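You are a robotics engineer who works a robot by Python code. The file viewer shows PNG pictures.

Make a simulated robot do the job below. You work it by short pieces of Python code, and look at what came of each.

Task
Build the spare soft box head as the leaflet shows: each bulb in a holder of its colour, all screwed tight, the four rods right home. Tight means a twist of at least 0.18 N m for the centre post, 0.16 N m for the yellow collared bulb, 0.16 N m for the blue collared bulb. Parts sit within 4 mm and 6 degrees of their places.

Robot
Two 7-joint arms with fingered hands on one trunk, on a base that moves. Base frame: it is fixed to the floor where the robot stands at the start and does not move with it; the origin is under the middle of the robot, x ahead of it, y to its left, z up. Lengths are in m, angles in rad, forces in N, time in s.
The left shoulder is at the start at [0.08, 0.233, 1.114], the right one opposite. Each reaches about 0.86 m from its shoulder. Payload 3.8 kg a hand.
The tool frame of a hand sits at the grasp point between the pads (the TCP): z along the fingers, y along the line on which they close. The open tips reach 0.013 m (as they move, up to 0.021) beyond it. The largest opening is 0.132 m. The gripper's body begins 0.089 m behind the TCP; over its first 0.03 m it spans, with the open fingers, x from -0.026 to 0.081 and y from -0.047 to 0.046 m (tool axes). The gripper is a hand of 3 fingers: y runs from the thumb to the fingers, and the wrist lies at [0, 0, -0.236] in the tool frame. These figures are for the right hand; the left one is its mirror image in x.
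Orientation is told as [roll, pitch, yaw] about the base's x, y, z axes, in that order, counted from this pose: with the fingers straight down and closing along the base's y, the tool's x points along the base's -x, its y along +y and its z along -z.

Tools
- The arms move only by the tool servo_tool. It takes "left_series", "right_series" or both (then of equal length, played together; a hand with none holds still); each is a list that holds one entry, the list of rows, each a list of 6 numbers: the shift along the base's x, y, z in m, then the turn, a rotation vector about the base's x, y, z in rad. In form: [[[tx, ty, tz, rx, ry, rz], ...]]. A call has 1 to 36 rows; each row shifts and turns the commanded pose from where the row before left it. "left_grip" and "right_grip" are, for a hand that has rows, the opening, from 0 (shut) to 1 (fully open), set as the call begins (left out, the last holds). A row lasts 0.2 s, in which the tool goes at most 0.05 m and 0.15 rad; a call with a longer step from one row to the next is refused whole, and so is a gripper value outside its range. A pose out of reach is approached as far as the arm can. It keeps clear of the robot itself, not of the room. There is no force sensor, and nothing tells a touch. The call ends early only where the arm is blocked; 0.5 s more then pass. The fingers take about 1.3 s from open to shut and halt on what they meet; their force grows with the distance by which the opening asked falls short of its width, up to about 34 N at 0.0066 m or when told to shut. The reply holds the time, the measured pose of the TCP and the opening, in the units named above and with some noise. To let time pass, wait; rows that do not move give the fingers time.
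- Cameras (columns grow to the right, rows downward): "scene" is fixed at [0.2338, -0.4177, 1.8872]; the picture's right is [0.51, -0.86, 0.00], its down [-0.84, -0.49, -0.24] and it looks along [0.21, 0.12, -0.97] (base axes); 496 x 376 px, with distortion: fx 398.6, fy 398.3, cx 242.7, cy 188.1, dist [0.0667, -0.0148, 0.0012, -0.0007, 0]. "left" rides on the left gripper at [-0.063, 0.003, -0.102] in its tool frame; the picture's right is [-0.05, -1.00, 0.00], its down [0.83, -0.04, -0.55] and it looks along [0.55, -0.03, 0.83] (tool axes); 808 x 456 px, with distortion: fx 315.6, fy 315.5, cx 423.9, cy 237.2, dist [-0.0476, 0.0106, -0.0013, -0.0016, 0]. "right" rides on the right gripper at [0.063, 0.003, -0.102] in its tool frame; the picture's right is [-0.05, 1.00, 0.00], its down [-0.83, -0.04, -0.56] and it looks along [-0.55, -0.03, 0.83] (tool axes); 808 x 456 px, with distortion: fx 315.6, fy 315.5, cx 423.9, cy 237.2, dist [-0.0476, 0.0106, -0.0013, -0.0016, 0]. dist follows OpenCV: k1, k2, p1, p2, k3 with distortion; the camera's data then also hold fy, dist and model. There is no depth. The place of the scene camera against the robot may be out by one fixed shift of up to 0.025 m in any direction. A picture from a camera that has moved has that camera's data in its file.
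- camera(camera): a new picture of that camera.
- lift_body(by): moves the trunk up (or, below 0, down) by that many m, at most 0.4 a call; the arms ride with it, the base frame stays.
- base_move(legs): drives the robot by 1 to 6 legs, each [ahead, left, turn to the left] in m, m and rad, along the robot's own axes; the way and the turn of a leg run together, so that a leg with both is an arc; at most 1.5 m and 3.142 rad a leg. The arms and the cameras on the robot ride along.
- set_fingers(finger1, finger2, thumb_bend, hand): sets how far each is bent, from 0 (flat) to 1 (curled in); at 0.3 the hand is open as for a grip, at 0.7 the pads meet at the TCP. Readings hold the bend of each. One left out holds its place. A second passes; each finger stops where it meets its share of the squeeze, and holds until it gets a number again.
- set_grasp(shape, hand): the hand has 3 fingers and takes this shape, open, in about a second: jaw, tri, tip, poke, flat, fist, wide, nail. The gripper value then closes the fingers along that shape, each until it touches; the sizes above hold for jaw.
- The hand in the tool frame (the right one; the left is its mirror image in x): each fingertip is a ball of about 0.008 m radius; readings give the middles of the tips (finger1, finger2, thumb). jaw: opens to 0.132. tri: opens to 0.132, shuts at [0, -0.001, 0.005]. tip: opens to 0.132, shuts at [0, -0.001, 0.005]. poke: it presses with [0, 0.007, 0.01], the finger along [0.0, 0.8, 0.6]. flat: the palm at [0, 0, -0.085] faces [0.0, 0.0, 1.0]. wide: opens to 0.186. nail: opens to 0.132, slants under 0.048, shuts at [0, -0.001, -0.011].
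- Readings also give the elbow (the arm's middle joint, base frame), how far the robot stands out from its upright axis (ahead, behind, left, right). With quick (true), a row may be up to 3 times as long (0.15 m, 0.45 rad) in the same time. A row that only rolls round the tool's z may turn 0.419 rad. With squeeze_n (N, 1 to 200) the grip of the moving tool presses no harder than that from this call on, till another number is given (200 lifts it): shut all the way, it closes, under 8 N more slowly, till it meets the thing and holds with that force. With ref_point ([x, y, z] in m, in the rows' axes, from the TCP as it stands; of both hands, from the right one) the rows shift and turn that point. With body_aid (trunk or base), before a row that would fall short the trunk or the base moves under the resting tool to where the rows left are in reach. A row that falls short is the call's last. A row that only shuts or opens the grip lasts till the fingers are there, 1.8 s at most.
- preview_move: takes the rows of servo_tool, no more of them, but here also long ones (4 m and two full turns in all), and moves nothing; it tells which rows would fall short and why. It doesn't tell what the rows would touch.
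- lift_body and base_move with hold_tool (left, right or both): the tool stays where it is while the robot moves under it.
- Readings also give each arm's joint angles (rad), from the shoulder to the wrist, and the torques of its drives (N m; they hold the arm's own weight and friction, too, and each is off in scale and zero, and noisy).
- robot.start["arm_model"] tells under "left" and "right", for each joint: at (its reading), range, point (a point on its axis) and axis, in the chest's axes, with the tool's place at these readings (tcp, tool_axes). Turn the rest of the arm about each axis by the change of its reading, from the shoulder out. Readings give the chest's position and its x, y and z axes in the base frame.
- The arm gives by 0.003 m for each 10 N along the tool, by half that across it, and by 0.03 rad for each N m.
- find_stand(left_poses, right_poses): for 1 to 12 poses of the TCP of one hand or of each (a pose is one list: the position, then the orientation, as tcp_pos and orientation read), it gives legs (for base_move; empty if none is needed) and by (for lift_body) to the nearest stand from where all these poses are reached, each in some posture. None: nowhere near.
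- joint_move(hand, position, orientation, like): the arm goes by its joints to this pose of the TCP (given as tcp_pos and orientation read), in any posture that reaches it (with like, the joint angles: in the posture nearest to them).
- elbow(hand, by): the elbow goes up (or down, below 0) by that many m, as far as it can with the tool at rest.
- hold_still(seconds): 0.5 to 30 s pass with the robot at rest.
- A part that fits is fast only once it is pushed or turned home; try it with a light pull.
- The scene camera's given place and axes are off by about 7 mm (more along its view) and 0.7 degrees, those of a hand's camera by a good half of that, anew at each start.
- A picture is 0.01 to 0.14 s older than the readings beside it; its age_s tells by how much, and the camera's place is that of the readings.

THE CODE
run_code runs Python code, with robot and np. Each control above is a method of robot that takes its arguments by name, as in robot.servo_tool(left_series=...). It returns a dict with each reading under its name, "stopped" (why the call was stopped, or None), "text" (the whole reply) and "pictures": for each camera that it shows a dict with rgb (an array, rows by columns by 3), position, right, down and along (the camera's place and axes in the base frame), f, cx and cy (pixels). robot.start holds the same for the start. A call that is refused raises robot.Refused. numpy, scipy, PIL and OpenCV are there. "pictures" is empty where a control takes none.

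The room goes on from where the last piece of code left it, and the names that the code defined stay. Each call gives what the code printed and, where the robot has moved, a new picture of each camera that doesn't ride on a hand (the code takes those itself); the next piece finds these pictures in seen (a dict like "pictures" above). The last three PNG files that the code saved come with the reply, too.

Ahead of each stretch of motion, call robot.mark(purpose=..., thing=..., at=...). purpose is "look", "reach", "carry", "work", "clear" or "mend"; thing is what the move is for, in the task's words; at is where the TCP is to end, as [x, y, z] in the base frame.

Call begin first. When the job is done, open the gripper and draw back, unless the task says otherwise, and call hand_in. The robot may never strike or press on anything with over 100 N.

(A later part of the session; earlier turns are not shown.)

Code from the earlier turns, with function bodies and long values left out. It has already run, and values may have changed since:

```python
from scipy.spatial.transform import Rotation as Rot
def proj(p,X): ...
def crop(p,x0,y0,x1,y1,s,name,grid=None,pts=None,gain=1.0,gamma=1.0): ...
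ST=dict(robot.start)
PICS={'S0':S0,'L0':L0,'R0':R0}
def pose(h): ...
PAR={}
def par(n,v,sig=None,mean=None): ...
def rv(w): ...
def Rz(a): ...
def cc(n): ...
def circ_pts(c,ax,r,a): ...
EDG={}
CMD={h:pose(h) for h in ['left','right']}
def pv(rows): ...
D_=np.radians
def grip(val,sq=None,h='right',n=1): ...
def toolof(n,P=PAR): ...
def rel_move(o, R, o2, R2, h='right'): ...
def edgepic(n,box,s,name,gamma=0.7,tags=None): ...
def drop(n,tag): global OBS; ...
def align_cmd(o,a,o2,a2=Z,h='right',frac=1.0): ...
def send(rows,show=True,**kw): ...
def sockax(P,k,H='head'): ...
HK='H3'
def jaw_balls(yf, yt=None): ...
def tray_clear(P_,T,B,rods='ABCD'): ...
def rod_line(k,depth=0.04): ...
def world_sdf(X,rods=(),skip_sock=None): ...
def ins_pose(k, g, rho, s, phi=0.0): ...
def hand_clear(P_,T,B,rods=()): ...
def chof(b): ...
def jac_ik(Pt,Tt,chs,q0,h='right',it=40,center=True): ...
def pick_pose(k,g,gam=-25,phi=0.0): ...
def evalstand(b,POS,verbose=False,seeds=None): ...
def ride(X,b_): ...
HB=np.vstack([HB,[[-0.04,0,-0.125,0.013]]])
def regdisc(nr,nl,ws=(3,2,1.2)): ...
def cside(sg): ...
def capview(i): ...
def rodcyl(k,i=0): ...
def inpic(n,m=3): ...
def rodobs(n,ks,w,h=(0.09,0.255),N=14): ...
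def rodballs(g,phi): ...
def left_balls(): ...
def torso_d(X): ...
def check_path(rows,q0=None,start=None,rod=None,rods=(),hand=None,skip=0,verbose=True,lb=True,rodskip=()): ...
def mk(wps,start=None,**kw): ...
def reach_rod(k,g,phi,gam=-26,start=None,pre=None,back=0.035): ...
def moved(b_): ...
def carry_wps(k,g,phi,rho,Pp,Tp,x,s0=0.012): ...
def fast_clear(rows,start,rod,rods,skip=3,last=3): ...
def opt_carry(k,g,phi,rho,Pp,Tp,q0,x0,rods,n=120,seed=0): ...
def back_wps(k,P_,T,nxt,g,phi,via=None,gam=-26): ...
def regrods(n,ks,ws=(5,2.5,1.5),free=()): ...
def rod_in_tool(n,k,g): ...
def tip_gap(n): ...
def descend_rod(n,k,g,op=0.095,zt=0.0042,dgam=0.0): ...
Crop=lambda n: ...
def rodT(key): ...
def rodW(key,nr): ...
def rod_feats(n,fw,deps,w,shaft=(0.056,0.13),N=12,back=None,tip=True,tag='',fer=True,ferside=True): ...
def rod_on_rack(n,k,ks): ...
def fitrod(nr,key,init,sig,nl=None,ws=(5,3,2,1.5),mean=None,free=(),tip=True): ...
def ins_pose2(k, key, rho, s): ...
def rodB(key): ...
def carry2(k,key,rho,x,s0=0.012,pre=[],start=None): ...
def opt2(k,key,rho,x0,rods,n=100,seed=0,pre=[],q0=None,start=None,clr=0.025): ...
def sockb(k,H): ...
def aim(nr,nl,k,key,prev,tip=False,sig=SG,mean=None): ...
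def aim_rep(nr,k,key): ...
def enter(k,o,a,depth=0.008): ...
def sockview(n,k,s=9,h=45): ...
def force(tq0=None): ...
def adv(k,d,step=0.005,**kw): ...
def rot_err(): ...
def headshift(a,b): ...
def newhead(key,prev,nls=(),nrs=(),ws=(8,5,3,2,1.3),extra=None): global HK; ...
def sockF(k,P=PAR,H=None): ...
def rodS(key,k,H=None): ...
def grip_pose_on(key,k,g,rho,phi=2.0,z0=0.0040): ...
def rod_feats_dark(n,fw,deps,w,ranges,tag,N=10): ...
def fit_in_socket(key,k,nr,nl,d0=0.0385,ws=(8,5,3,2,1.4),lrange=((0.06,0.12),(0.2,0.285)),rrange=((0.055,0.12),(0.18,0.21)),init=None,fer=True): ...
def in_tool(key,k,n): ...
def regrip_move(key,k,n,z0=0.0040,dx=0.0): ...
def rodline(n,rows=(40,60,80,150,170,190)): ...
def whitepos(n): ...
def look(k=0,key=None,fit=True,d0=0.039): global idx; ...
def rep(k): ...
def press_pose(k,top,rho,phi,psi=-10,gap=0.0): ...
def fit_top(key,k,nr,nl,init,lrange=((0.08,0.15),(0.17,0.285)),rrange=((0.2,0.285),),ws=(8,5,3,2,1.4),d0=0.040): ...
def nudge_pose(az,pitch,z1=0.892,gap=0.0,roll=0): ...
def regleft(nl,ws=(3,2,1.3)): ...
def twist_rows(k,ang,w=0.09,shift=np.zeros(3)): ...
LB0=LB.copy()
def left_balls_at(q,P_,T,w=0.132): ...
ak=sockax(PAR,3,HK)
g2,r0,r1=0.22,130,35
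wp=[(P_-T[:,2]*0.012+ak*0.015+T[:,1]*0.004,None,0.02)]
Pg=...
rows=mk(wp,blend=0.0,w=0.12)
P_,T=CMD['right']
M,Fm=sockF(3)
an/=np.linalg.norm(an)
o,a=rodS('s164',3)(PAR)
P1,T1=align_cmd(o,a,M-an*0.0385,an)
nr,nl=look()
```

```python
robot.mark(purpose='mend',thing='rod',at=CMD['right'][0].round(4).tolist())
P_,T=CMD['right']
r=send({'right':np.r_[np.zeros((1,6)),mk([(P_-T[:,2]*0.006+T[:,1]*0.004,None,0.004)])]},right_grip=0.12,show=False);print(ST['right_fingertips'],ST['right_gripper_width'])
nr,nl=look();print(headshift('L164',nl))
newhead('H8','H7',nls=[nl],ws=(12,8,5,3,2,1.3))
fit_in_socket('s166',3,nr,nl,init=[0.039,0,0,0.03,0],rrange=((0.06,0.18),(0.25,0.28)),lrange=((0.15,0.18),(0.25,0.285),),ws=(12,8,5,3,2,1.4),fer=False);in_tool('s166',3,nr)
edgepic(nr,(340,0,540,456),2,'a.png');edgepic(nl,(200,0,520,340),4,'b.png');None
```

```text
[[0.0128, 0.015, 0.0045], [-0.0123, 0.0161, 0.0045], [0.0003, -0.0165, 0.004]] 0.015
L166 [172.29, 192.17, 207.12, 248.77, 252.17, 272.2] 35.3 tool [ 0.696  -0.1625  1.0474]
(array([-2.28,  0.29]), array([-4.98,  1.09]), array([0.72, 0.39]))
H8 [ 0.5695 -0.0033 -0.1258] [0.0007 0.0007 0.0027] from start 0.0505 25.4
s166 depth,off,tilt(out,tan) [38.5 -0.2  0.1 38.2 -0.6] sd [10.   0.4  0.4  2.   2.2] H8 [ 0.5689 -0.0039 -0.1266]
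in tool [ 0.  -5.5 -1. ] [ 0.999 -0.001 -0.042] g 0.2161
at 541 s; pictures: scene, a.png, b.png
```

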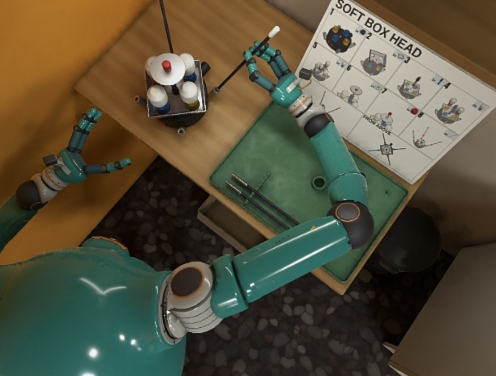

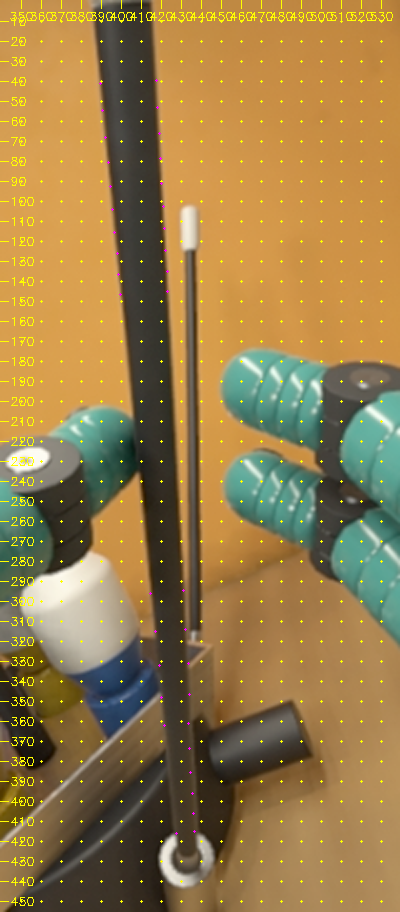

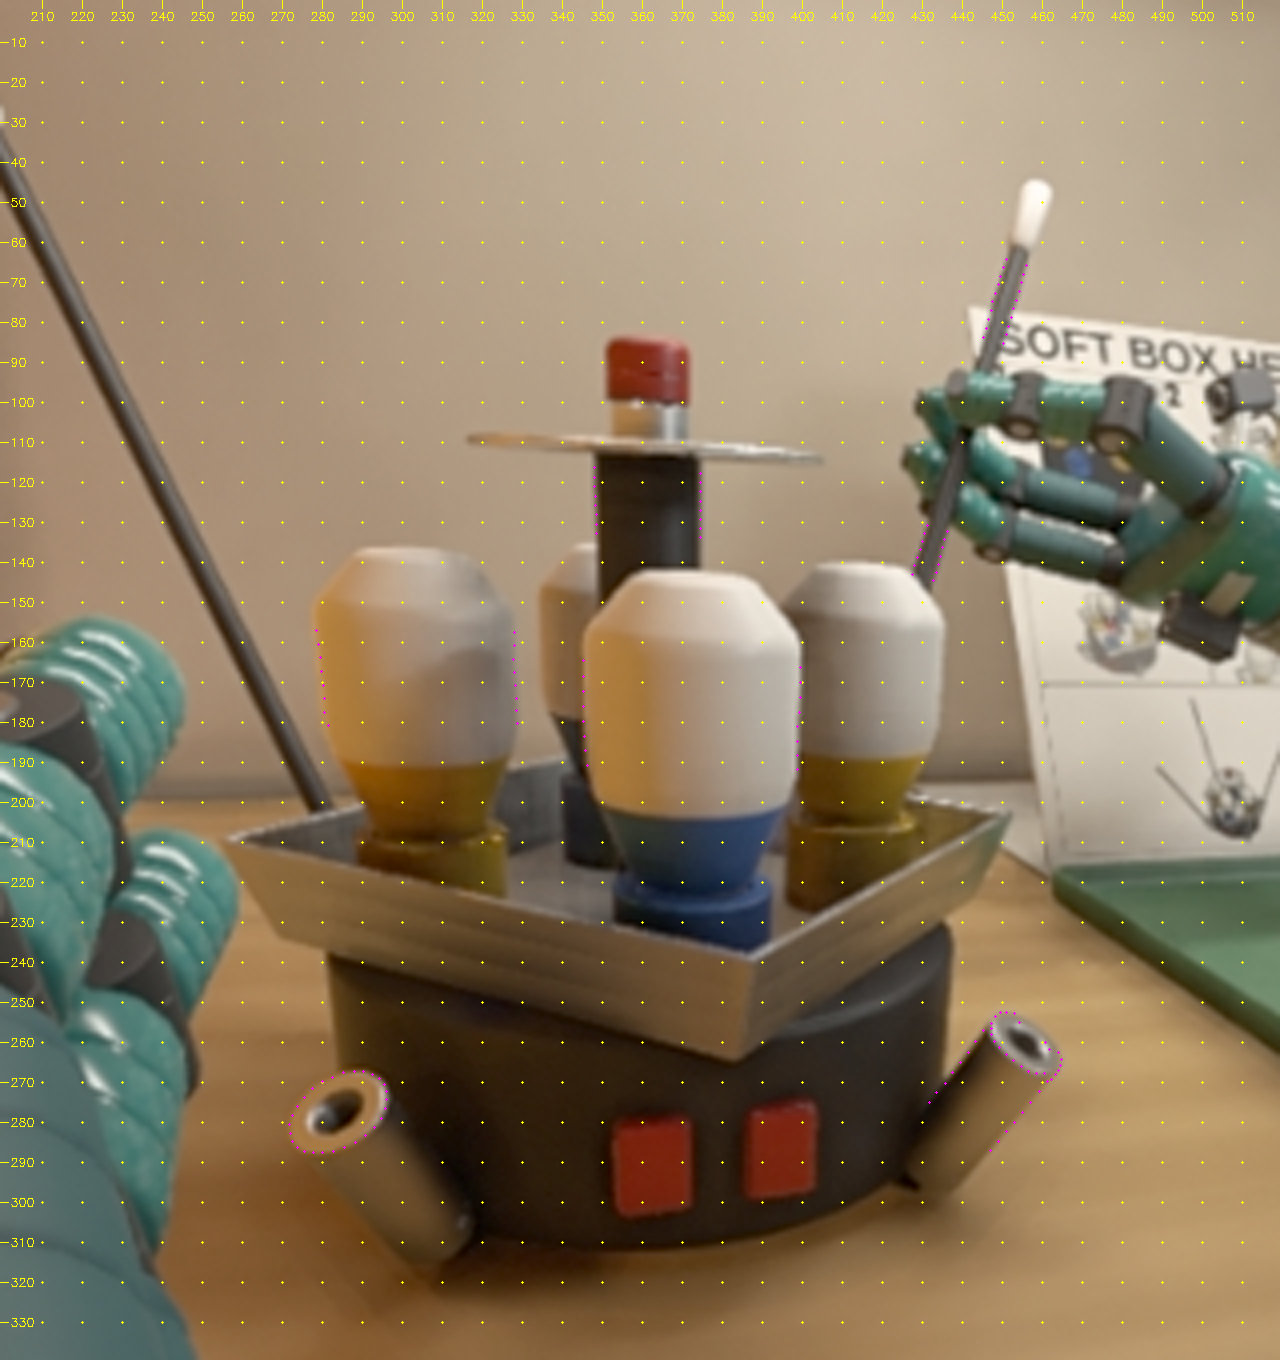

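```python
t,T=toolof(nr);Pg,Tg=grip_pose_on('s166',3,0.218,130,phi=0,z0=0.0042)
P1,T1=rel_move(t,T,Pg,Tg);P_=CMD['right'][0];print((T.T@(P1-P_)*1000).round(1),Rot.from_matrix(T1@CMD['right'][1].T).magnitude())
robot.mark(purpose='reach',thing='rod',at=Pg.round(4).tolist())
r=send({'right':mk([(P_+T[:,1]*((P1-P_)@T[:,1])*0.8,None,0.005),(P1,T1,0.004)],blend=0.002)},right_grip=0.095,show=False);print(ST['right_fingertips'],ST['right_gripper_width'])
nr,nl=look()
fit_in_socket('s167',3,nr,nl,init=PAR['s166'].copy(),rrange=((0.06,0.18),(0.25,0.28)),lrange=((0.15,0.18),(0.25,0.285),),ws=(5,3,2,1.4),fer=False);in_tool('s167',3,nr);in_tool('s166',3,nr)
t,T=toolof(nr);q=cc(nl);pts=[]
for tp in np.array(ST['right_fingertips']):
    c=t+T@tp;d=c-q['position'];d/=np.linalg.norm(d);pts.append(proj(q,circ_pts(c,d,0.008,np.linspace(0,2*np.pi,30))))
pts.append(proj(q,t+np.outer(np.linspace(-0.03,0.03,30),T[:,0])+T[:,2]*0.0044))
crop(PICS[nl],410,70,490,140,14,'a.png',grid=10,pts=np.concatenate(pts),gamma=0.7);crop(PICS[nr],370,150,500,290,6,'b.png',grid=10,gamma=0.7);None
```

```text
[ 1.7 -5.8 -5.1] 0.06714899490174973
[[0.012, 0.0138, 0.0054], [-0.0122, 0.0137, 0.0051], [0.0003, -0.0146, 0.0039]] 0.0117
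L167 [172.29, 192.14, 207.07, 248.92, 252.2, 272.23] 35.25 tool [ 0.6908 -0.167   1.0495]
s167 depth,off,tilt(out,tan) [38.5 -0.3 -0.  37.   0.1] sd [10.   0.4  0.4  2.   2.1] H8 [ 0.5689 -0.0039 -0.1266]
in tool [0.  0.3 4.1] [ 1.    -0.002 -0.003] g 0.2173
in tool [0.  0.6 3.8] [ 1.    -0.001 -0.004] g 0.2173
at 542 s; pictures: scene, a.png, b.png
```

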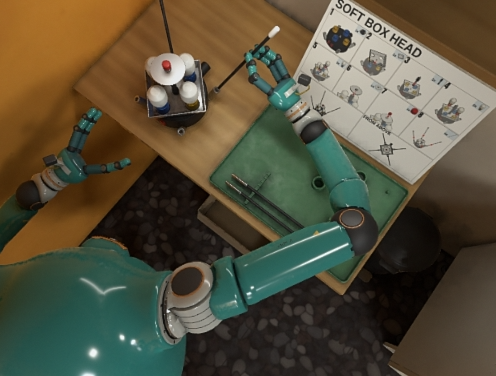

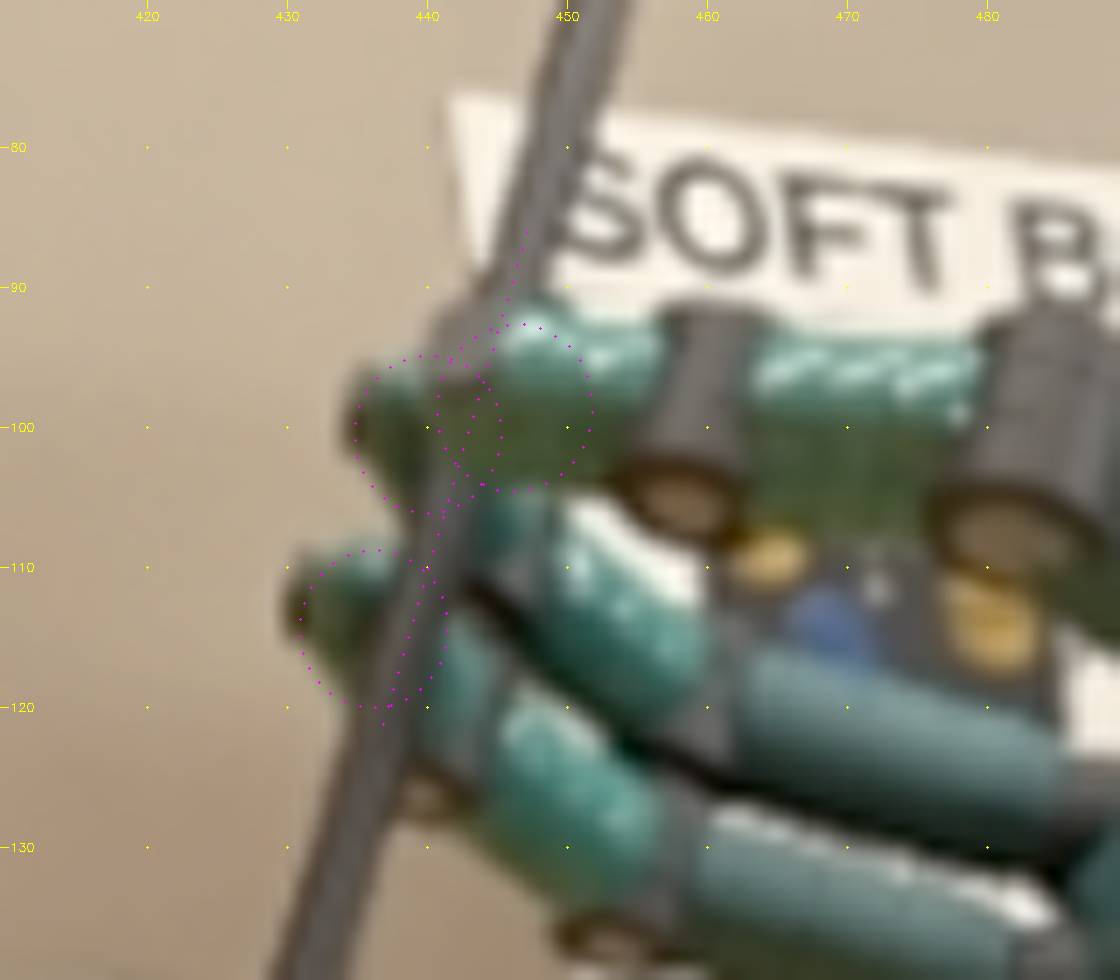

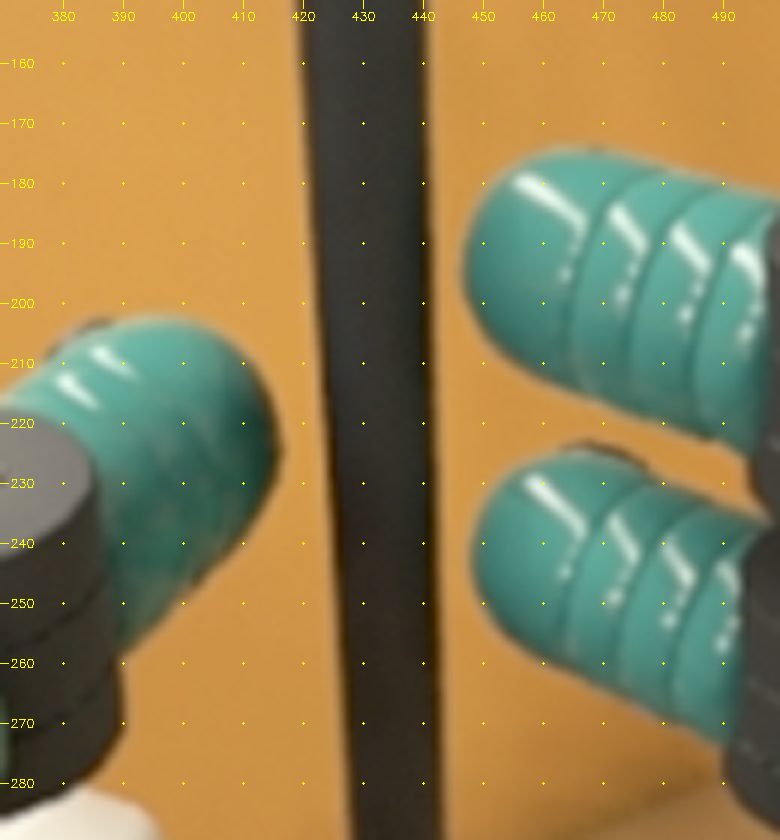

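```python
robot.mark(purpose='work',thing='rod',at=CMD['right'][0].round(4).tolist())
grip(0.0,26,n=2)
nr,nl=look()
fit_in_socket('s168',3,nr,nl,init=PAR['s167'].copy(),rrange=((0.06,0.18),(0.25,0.28)),lrange=((0.15,0.18),(0.25,0.285),),ws=(5,3,2,1.4),fer=False);in_tool('s168',3,nr)
crop(PICS[nr],370,150,500,290,6,'b.png',grid=10,gamma=0.7);None
```

```text
t543.1 right n=2 [ 0.6888 -0.166   1.0503] [-2.265, 1.022, 2.233] err mm [0.6 1.  0.3] mrad [-1.  1.  3.] w 0.0039 elb [0.4226, -0.5422, 1.1205] 
   q [1.393, 1.587, -1.445, 1.578, -2.018, -0.991, -0.618] tq [10.52, 8.64, 7.19, -0.83, 0.62, -0.55, -0.06] chest [0.0154, -0.1545, 1.101]
   tips [[0.012, 0.0094, 0.0055], [-0.0119, 0.0088, 0.0049], [-0.0001, -0.0089, 0.004]] [0.7, 0.69, 0.69]
L168 [172.31, 192.17, 206.92, 248.77, 252.27, 272.3] 35.15 tool [ 0.69   -0.1664  1.0494]
s168 depth,off,tilt(out,tan) [38.5 -0.4 -0.1 35.7 -6.6] sd [10.   0.4  0.4  2.   2.1] H8 [ 0.5689 -0.0039 -0.1265]
in tool [0. 0. 3.] [ 1.    -0.004 -0.008] g 0.2175
at 543 s; pictures: scene, b.png
```

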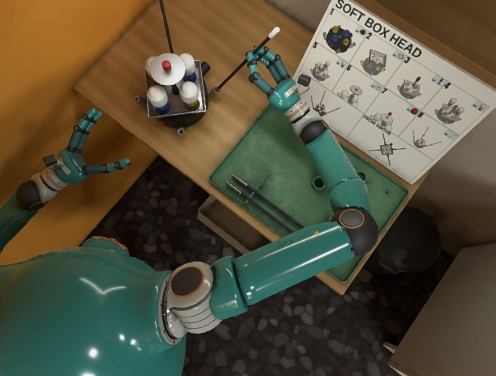

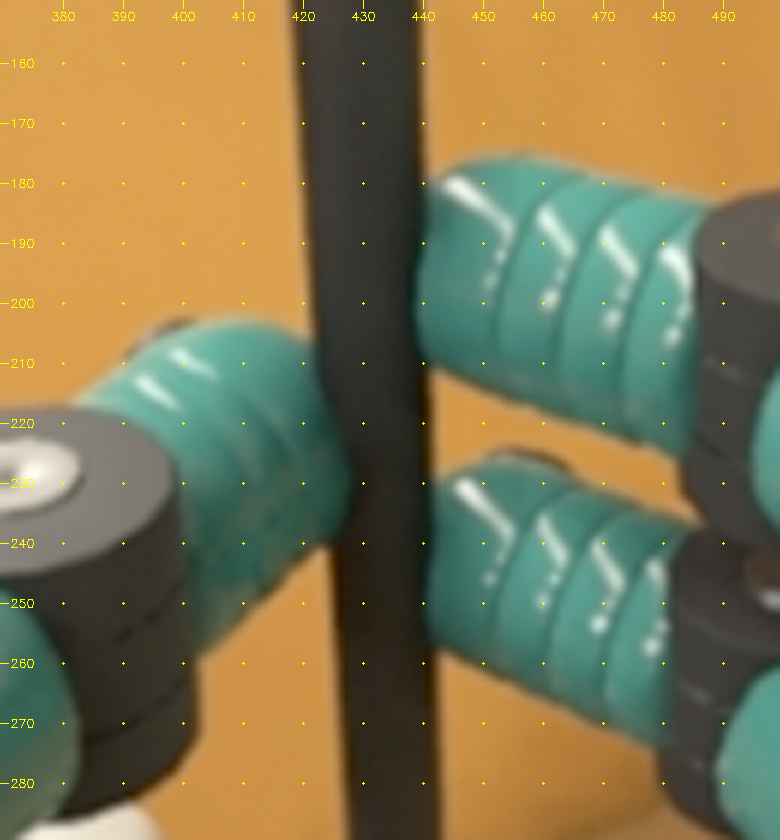

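```python
TQ0=np.array(ST['right_joint torques'])
M,Fm=sockF(3);an=Fm@np.array([1,0.011,0]);an/=np.linalg.norm(an);o,a=rodS('s168',3)(PAR)
P1,T1=align_cmd(o,a,M-an*0.0385,an);P1=P1-an*0.002;C=P1+T1@np.array([0,0,0.003])
def tw(a0,a1): return [(C+rv(an*D_(x))@(P1-C),rv(an*D_(x))@T1) for x in np.linspace(a0,a1,7)[1:]]
def ok_tips():
    f=np.array(ST['right_fingertips']);gap=(f[0,1]+f[1,1])/2-f[2,1];P2,T2=pose('right');e=P2-CMD['right'][0]
    print('gap',round(gap,4),'z',f[:,2],'err (ax,out,tan)',(e@Fm*1000).round(1),'tq7',ST['right_joint torques'][4:]);return gap>0.0168
r=send({'right':mk([(P1,T1,0.004)]+tw(0,-32),blend=0.001,w=0.08)},show=False)
if ok_tips():
    r=send({'right':mk(tw(-32,-64),blend=0,w=0.07)},show=False)
    if ok_tips():
        r=send({'right':mk(tw(-64,-96),blend=0,w=0.08)},show=False);ok_tips()
nr,nl=look();print(headshift('L168',nl));TQ0=np.array(ST['right_joint torques'])
crop(PICS[nr],370,150,500,456,3,'b.png',grid=10,gamma=0.7);None
```

```text
gap 0.018 z [0.0055 0.0049 0.004 ] err (ax,out,tan) [ 0.5 -0.6  0. ] tq7 [-0.3, 0.21, -0.01]
gap 0.0044 z [0.002  0.0025 0.0004] err (ax,out,tan) [-0.5 -0.3  0.7] tq7 [-1.34, -0.27, 0.04]
L169 [172.29, 192.14, 206.32, 236.05, 245.2, 271.05] 35.15 tool [ 0.6859 -0.1579  1.0517]
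(array([1.57, 0.45]), array([-1.22,  1.63]), array([ 1.  , -0.58]))
at 548 s; pictures: scene, b.png
```

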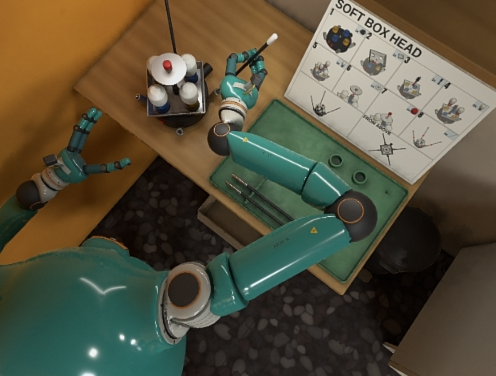

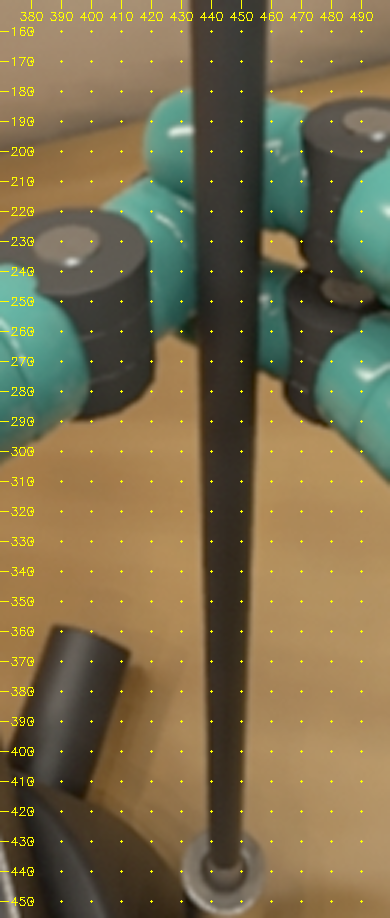

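```python
robot.mark(purpose='clear',thing='rod',at=CMD['right'][0].round(4).tolist())
P_,T=CMD['right']
r=send({'right':np.r_[np.zeros((1,6)),mk([(P_-T[:,2]*0.003+T[:,1]*0.006,None,0.004)])]},right_grip=0.2,show=False);print(ST['right_fingertips'],ST['right_gripper_width'])
nr,nl=look();print(headshift('L168',nl))
newhead('H9','H8',nls=[nl],ws=(12,8,5,3,2,1.3))
fit_in_socket('s170',3,nr,nl,init=[0.039,0,0,0.03,0],rrange=((0.06,0.18),(0.25,0.28)),lrange=((0.25,0.285),),ws=(12,8,5,3,2,1.4),fer=False);in_tool('s170',3,nr)
edgepic(nr,(340,0,540,456),2,'a.png');edgepic(nl,(200,0,520,340),4,'b.png');None
```

```text
[[0.012, 0.02, 0.0065], [-0.012, 0.021, 0.0047], [0.0004, -0.0217, 0.0035]] 0.0268
L170 [172.19, 192.17, 207.42, 237.92, 245.1, 270.15] 35.4 tool [ 0.6838 -0.1664  1.049 ]
(array([1.22, 0.02]), array([-1.62,  1.21]), array([-0.27, -2.87]))
H9 [ 0.5706 -0.0049 -0.1791] [0.0007 0.0007 0.0028] from start 0.0521 28.5
s170 depth,off,tilt(out,tan) [ 38.5  -0.1   0.   28.3 -12. ] sd [10.   0.4  0.5  2.5  5.1] H9 [ 0.5704 -0.0051 -0.1794]
in tool [ 0.   2.9 -2.6] [ 0.999  0.031 -0.029] g 0.2151
at 550 s; pictures: scene, a.png, b.png
```

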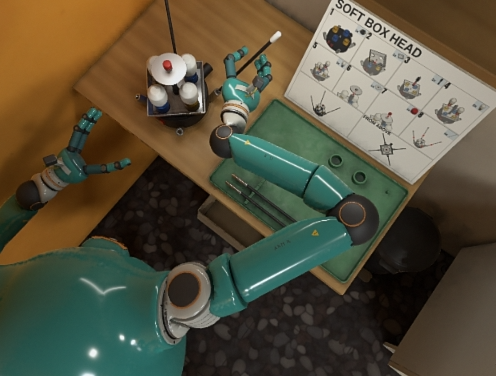

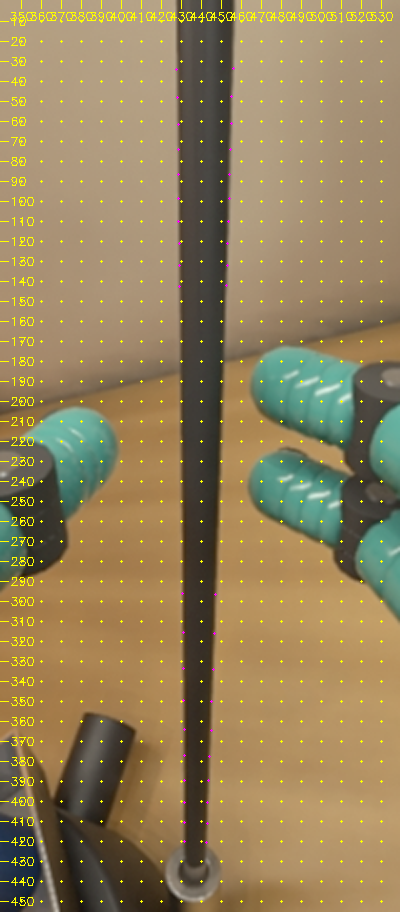

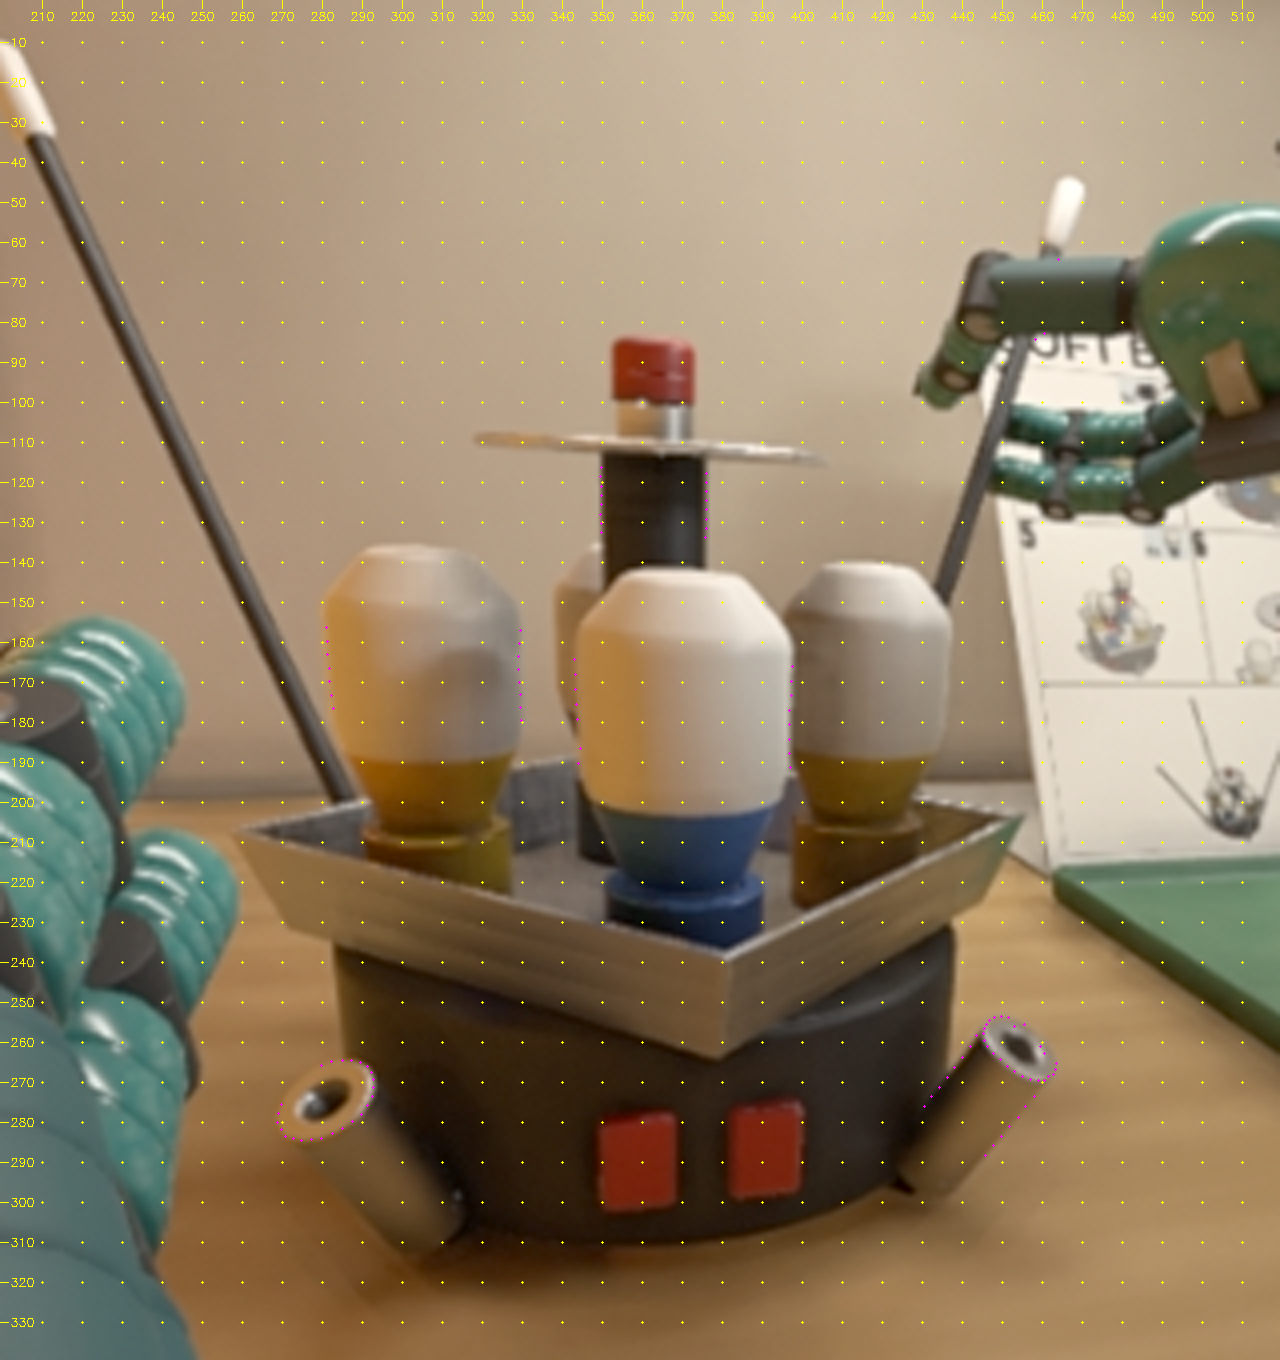

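```python
for t_ in [t for (m,t) in list(EDG) if m==nl and t.startswith('k3')]: drop(nl,t_);EDG.pop((nl,t_))
fit_in_socket('s170',3,nr,nl,init=[0.039,0,0,0.03,0],rrange=((0.06,0.18),(0.25,0.28)),lrange=((0.145,0.18),(0.228,0.245)),ws=(6,4,3,2,1.4),fer=False);in_tool('s170',3,nr)
print(PAR['pic_'+nr],PAR['pic_'+nl])
fit_in_socket('d170',0,None,nl,init=[0.039,0,0,0.034,0],lrange=((0.1,0.28),),ws=(6,4,3,2,1.4),fer=False)
q=cc(nl);pts=[]
for tl in (0.011,0.037):
    M,Fm=sockF(3);a=Fm@np.array([1,tl,0]);a/=np.linalg.norm(a);pts.append(proj(q,M-a*0.0385+np.outer(np.linspace(0.12,0.32,21),a)))
crop(PICS[nl],420,30,490,160,10,'a.png',grid=10,pts=np.concatenate(pts),gamma=0.7)
q=cc(nr);pts=[]
for tl in (0.011,0.037):
    a=Fm@np.array([1,tl,0]);a/=np.linalg.norm(a);pts.append(proj(q,M-a*0.0385+np.outer(np.linspace(0.04,0.29,31),a)))
crop(PICS[nr],380,0,500,456,3,'b.png',grid=20,pts=np.concatenate(pts),gamma=0.7);None
```

```text
s170 depth,off,tilt(out,tan) [38.5 -0.3  0.2 32.  -2.9] sd [10.   0.4  0.4  2.2  3.9] H9 [ 0.5699 -0.0055 -0.1794]
in tool [ 0.   3.  -1.7] [ 0.999  0.031 -0.019] g 0.2151
[-0.00068157 -0.00087128 -0.00026868 -0.00012888 -0.00010679 -0.00051655] [ 4.64165627e-04  1.05798467e-04  4.45423634e-05 -2.36805041e-04
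  1.12996291e-04 -9.35984107e-04]
d170 depth,off,tilt(out,tan) [38.5  0.1  0.1  7.8 17.6] sd [10.   0.4  0.4 29.7 23.2] H9 [ 0.5699 -0.0055 -0.1794]
at 550 s; pictures: a.png, b.png
```

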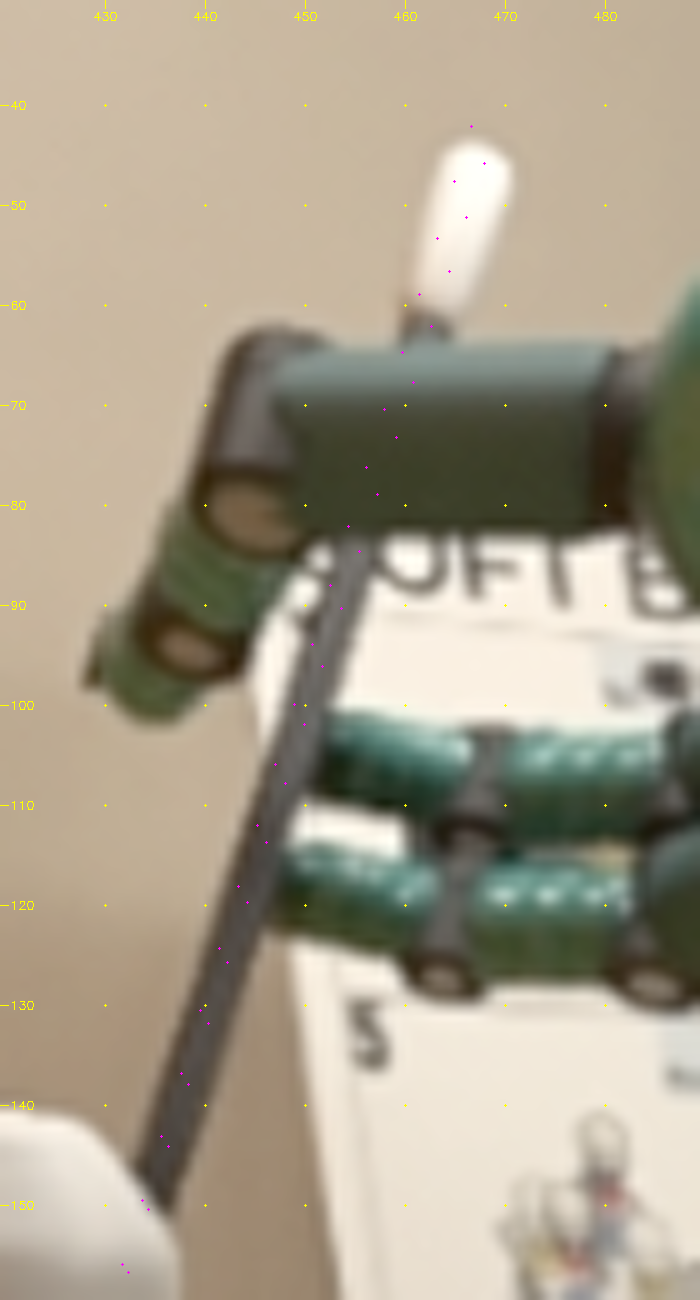

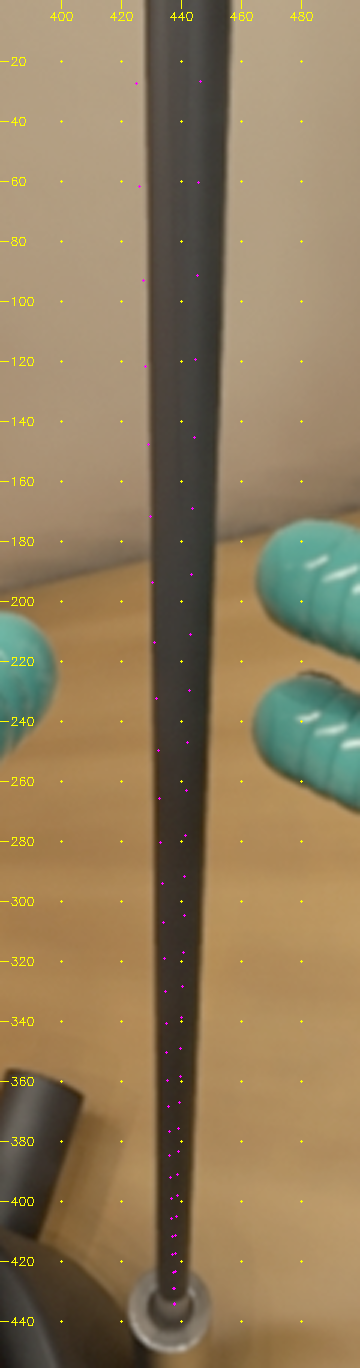

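```python
t,T=toolof(nr);Pg,Tg=grip_pose_on('s170',3,0.15,62,phi=0,z0=0.0046)
P1,T1=rel_move(t,T,Pg,Tg);P_=CMD['right'][0];print((T.T@(P1-P_)*1000).round(1),Rot.from_matrix(T1@CMD['right'][1].T).magnitude())
ak=sockax(PAR,3,HK);wp=[(P1+ak*0.045,T1,0.012),(P1,None,0.015)]
rows=mk(wp,blend=0.01);r_=check_path(rows,rods=(0,),hand=np.vstack([jaw_balls(0.016),HB]))
dP=np.array([0.017,0.040,0]);rows2=mk([(P1+dP,Rz(D_(10))@T1,0.005)],start=r_['end']);check_path(rows2,q0=r_['q'],start=r_['end'],rods=(0,))
assert pv({'right':rows})
robot.mark(purpose='mend',thing='soft box head',at=Pg.round(4).tolist())
r=send({'right':rows[:2]},show=False);r=send({'right':rows[2:]},right_grip=0.095,show=False);print(ST['right_fingertips'],ST['right_gripper_width'])
nr,nl=look()
fit_in_socket('s171',3,nr,nl,init=PAR['s170'].copy(),rrange=((0.055,0.12),(0.18,0.21)),lrange=((0.22,0.285),),ws=(5,3,2,1.4),fer=True);in_tool('s171',3,nr);in_tool('s170',3,nr)
edgepic(nl,(380,20,520,200),6,'a.png');crop(PICS[nr],370,150,500,420,4,'b.png',grid=10,gamma=0.7);None
```

```text
[-65.2   0.2  -5.1] 0.12035069864409467
 n 6 qend [ 1.72  1.39 -1.45  2.28  0.17 -1.53 -2.38] margin [1.19 0.97 1.12 0.23 2.6  0.48 0.53] minJ4 2.27 step [0.02 0.06 0.01 0.01 0.03 0.12 0.02] err 0.0
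    {'h-bulb': (44, 5)}
 n 10 qend [ 1.73  1.39 -1.45  2.19  0.14 -1.28 -2.43] margin [1.24 1.18 1.12 0.24 2.69 0.48 0.57] minJ4 2.19 step [0.   0.   0.   0.01 0.   0.03 0.01] err 0.0
    {'h-bulb': (27, 9), 'h-disc': (39, 9), 'h-refl': (44, 9)}
preview 6 rows: every row is in reach
[[0.0118, 0.0108, 0.0043], [-0.0117, 0.0105, 0.0045], [-0.0002, -0.0105, 0.0015]] 0.0132
L171 [172.29, 192.14, 206.84, 245.65, 245.22, 270.7] 35.3 tool [ 0.6589 -0.1428  0.9932]
s171 depth,off,tilt(out,tan) [39.5 -0.  -0.1 36.1  8.3] sd [1.3 0.4 0.5 3.2 5.4] H9 [ 0.5699 -0.0055 -0.1794]
in tool [0. 0. 6.] [ 1.    -0.006  0.007] g 0.1506
in tool [ 0.  -0.2  4.8] [ 1.    -0.005 -0.005] g 0.1496
at 552 s; pictures: scene, a.png, b.png
```

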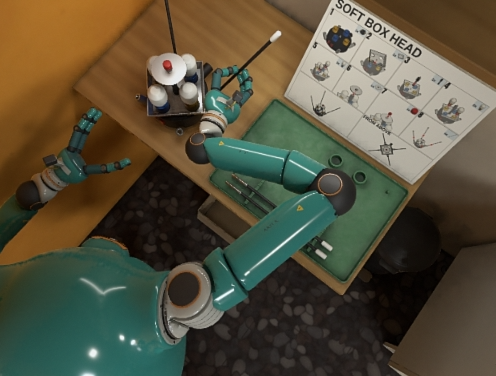

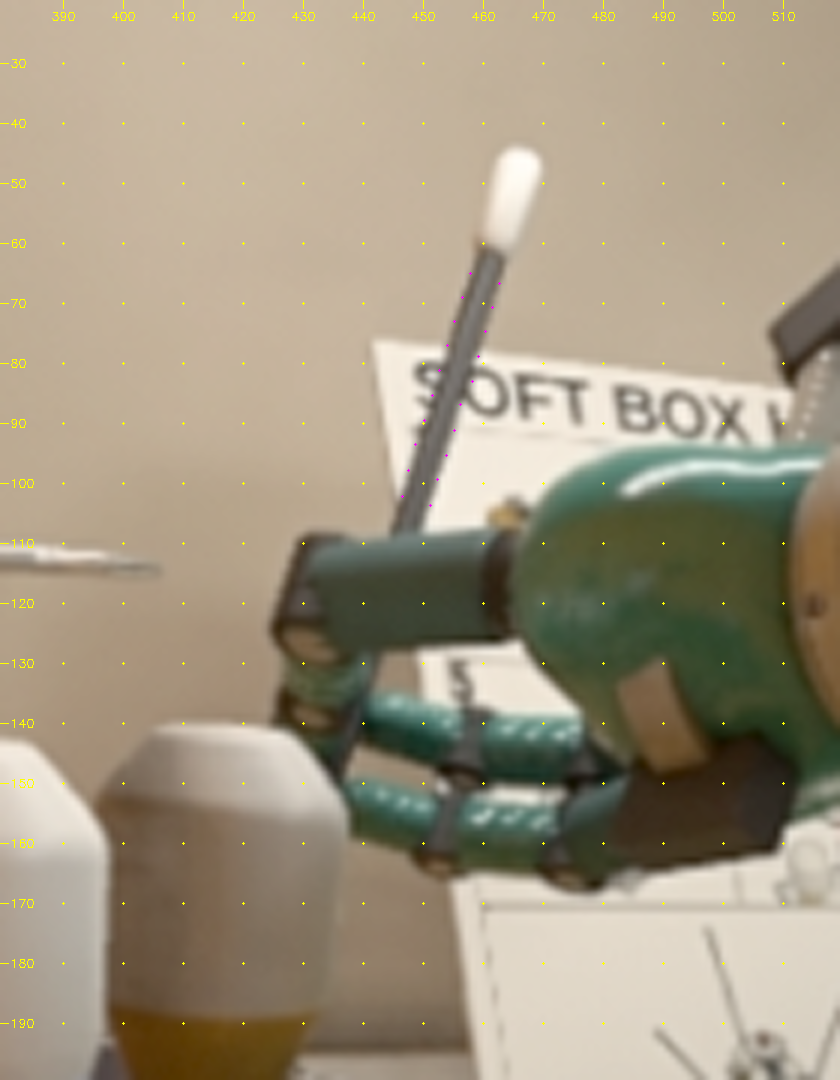

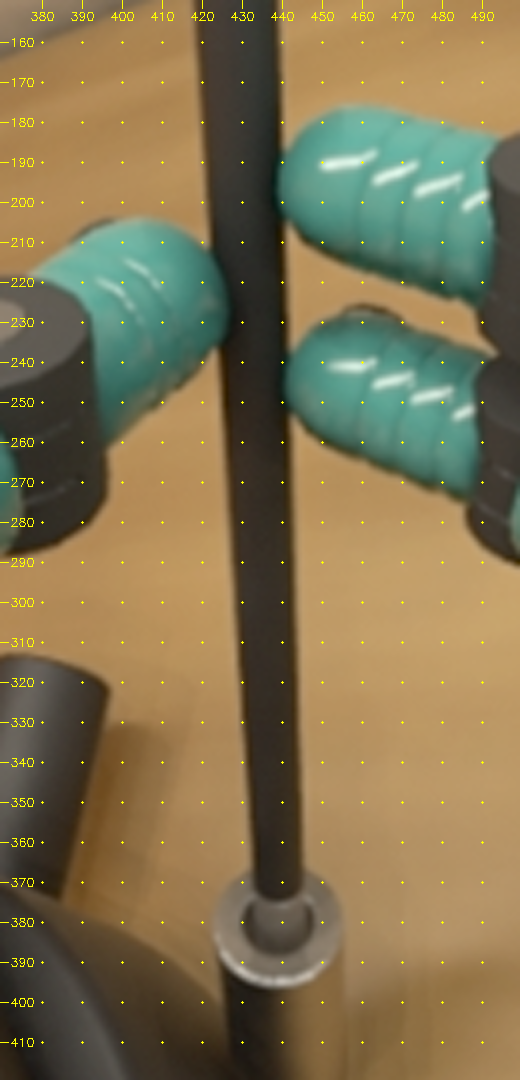

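```python
P_,T=CMD['right']
r=send({'right':mk([(P_+T[:,2]*0.0012,None,0.002)])},show=False);print(ST['right_fingertips'],ST['right_gripper_width'])
grip(0.0,16,n=2)
nr,nl=look()
fit_in_socket('s172',3,nr,nl,init=PAR['s171'].copy(),rrange=((0.055,0.12),(0.18,0.21)),lrange=((0.22,0.285),),ws=(5,3,2,1.4),fer=True);in_tool('s172',3,nr)
crop(PICS[nr],370,150,500,420,4,'b.png',grid=10,gamma=0.7);TQ0=np.array(ST['right_joint torques'])
```

```text
[[0.011, 0.0123, 0.0048], [-0.0114, 0.0122, 0.0039], [-0.0003, -0.0124, 0.0025]] 0.0105
t552.9 right n=2 [ 0.6601 -0.1416  0.9935] [-1.082, 1.019, 2.176] err mm [ 1.1  0.9 -0.6] mrad [ 0. -1.  1.] w 0.0102 elb [0.4598, -0.4674, 1.136] 
   q [1.735, 1.382, -1.475, 2.267, 0.166, -1.52, -2.367] tq [12.07, 4.23, 7.08, -0.42, -1.03, -0.38, -0.01] chest [0.0154, -0.1547, 1.1016]
   tips [[0.0121, 0.0102, 0.0033], [-0.0125, 0.0096, 0.0046], [0.0004, -0.0096, 0.0014]] [0.69, 0.69, 0.68]
L172 [172.36, 192.14, 206.97, 242.02, 245.22, 270.43] 35.15 tool [ 0.6594 -0.142   0.9938]
s172 depth,off,tilt(out,tan) [38.1 -0.2  0.  33.2 -0.8] sd [1.3 0.4 0.5 3.2 5.2] H9 [ 0.5699 -0.0055 -0.1794]
in tool [0.  0.2 3.8] [ 1.    -0.003 -0.003] g 0.1489
at 553 s; pictures: scene, b.png
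```

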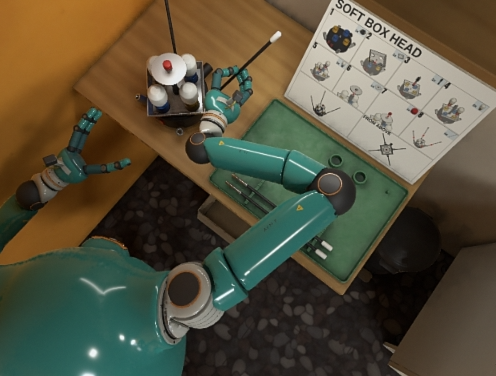

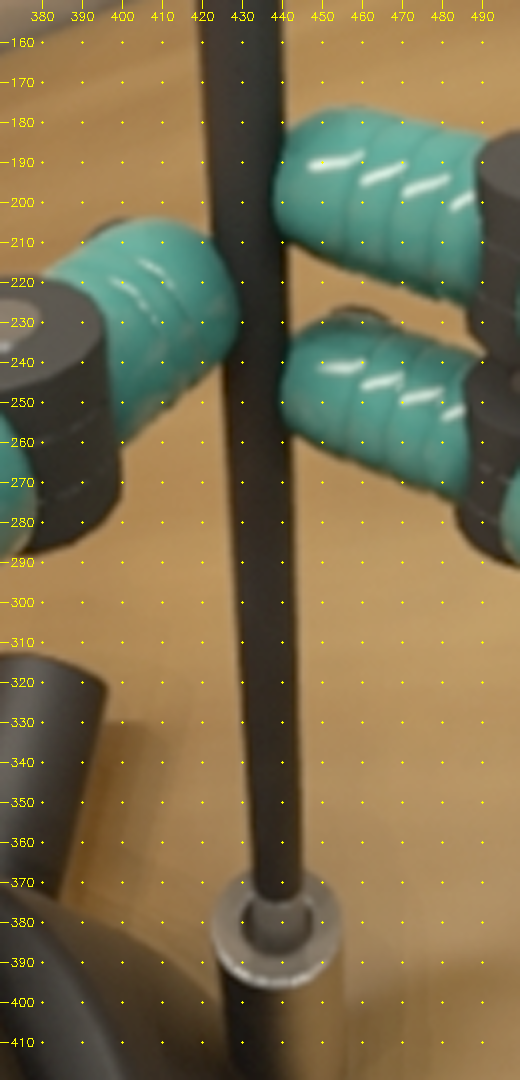

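```python
P_,T=CMD['right'];dP=np.array([0.017,0.040,0])
robot.mark(purpose='mend',thing='soft box head',at=(P_+dP).round(4).tolist())
Pn0,Tn0=P_.copy(),T.copy()
r=send({'right':mk([(P_+dP*0.55,Rz(D_(5))@T,0.005)])},show=False);print(force().round(1),ST['right_fingertips'],ST['right_gripper_width'])
nr,nl=look()
par('Hg',PAR['H9']+np.array([-0.002,0.008,D_(5)]),[.01,.01,.1]);newhead('H10','Hg',nls=[nl],ws=(14,10,6,4,2.5,1.3))
edgepic(nl,(200,0,520,340),4,'a.png');None
```

```text
[ -2.6 -12.6   5.9] [[0.0118, 0.0112, 0.0037], [-0.0111, 0.0121, 0.005], [-0.0002, -0.0079, 0.0023]] 0.0093
L173 [183.19, 199.87, 205.97, 249.87, 259.97, 270.08] 16.3 tool [ 0.6719 -0.1252  0.9958]
H10 [ 0.5718 -0.0035 -0.1152] [0.0007 0.0007 0.0027] from start 0.0507 24.8
at 555 s; pictures: scene, a.png
```

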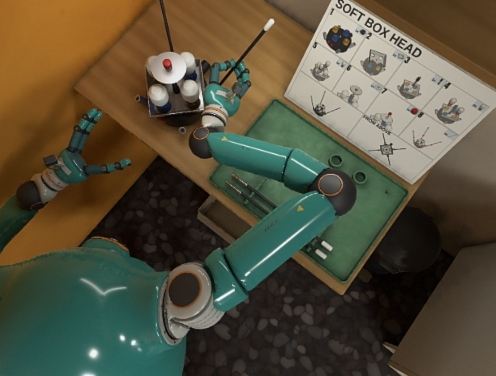

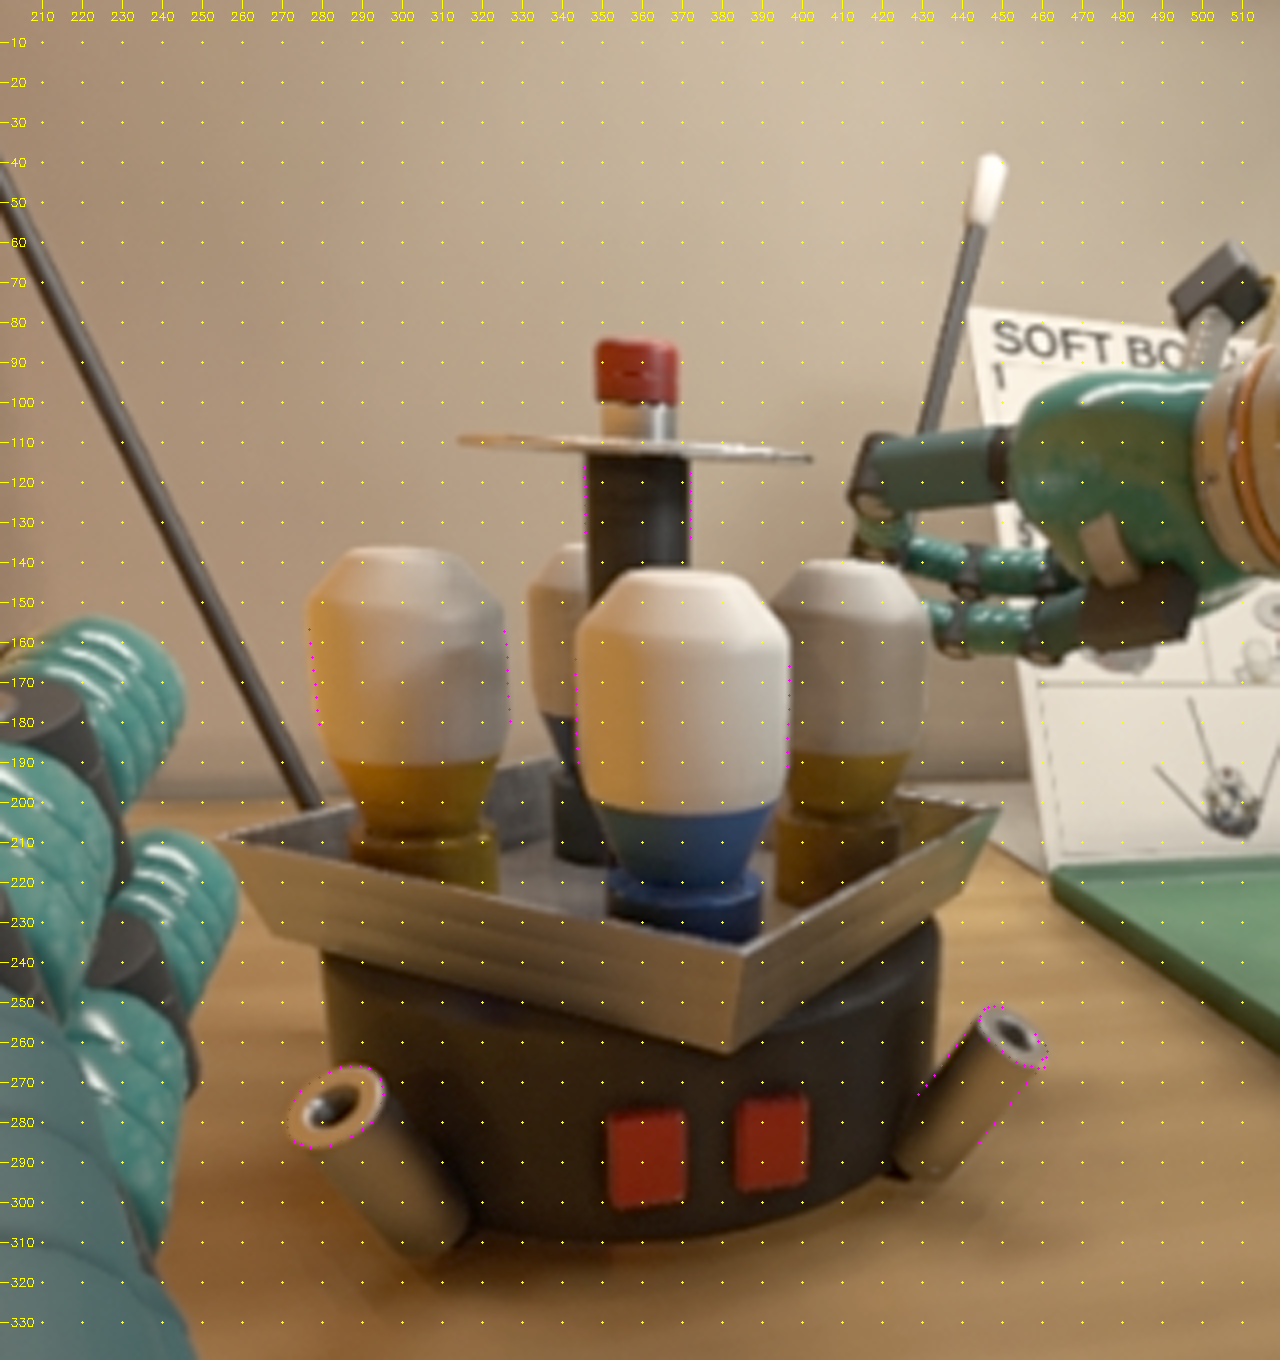

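```python
P_,T=CMD['right']
r=send({'right':mk([(P_+np.array([0.011,0.020,0.0]),Rz(D_(5))@T,0.005)])},show=False);print(force().round(1),ST['right_fingertips'],ST['right_gripper_width'])
nr,nl=look()
par('Hg',PAR['H10']+np.array([0.001,0.005,D_(5)]),[.01,.01,.1]);newhead('H11','Hg',nls=[nl],ws=(14,10,6,4,2.5,1.3))
edgepic(nl,(160,0,520,340),4,'a.png');crop(PICS[nr],370,150,500,420,4,'b.png',grid=10,gamma=0.7);None
```

```text
[ -0.3 -14.4   5.6] [[0.0118, 0.0112, 0.0037], [-0.0111, 0.0121, 0.005], [-0.0002, -0.0079, 0.0023]] 0.0091
L174 [171.96, 183.17, 201.52, 232.92, 246.55, 255.18] 22.75 tool [ 0.6859 -0.1079  0.9962]
H11 [ 0.5758  0.0031 -0.0029] [0.0007 0.0007 0.0026] from start 0.0443 18.4
at 556 s; pictures: scene, a.png, b.png
```

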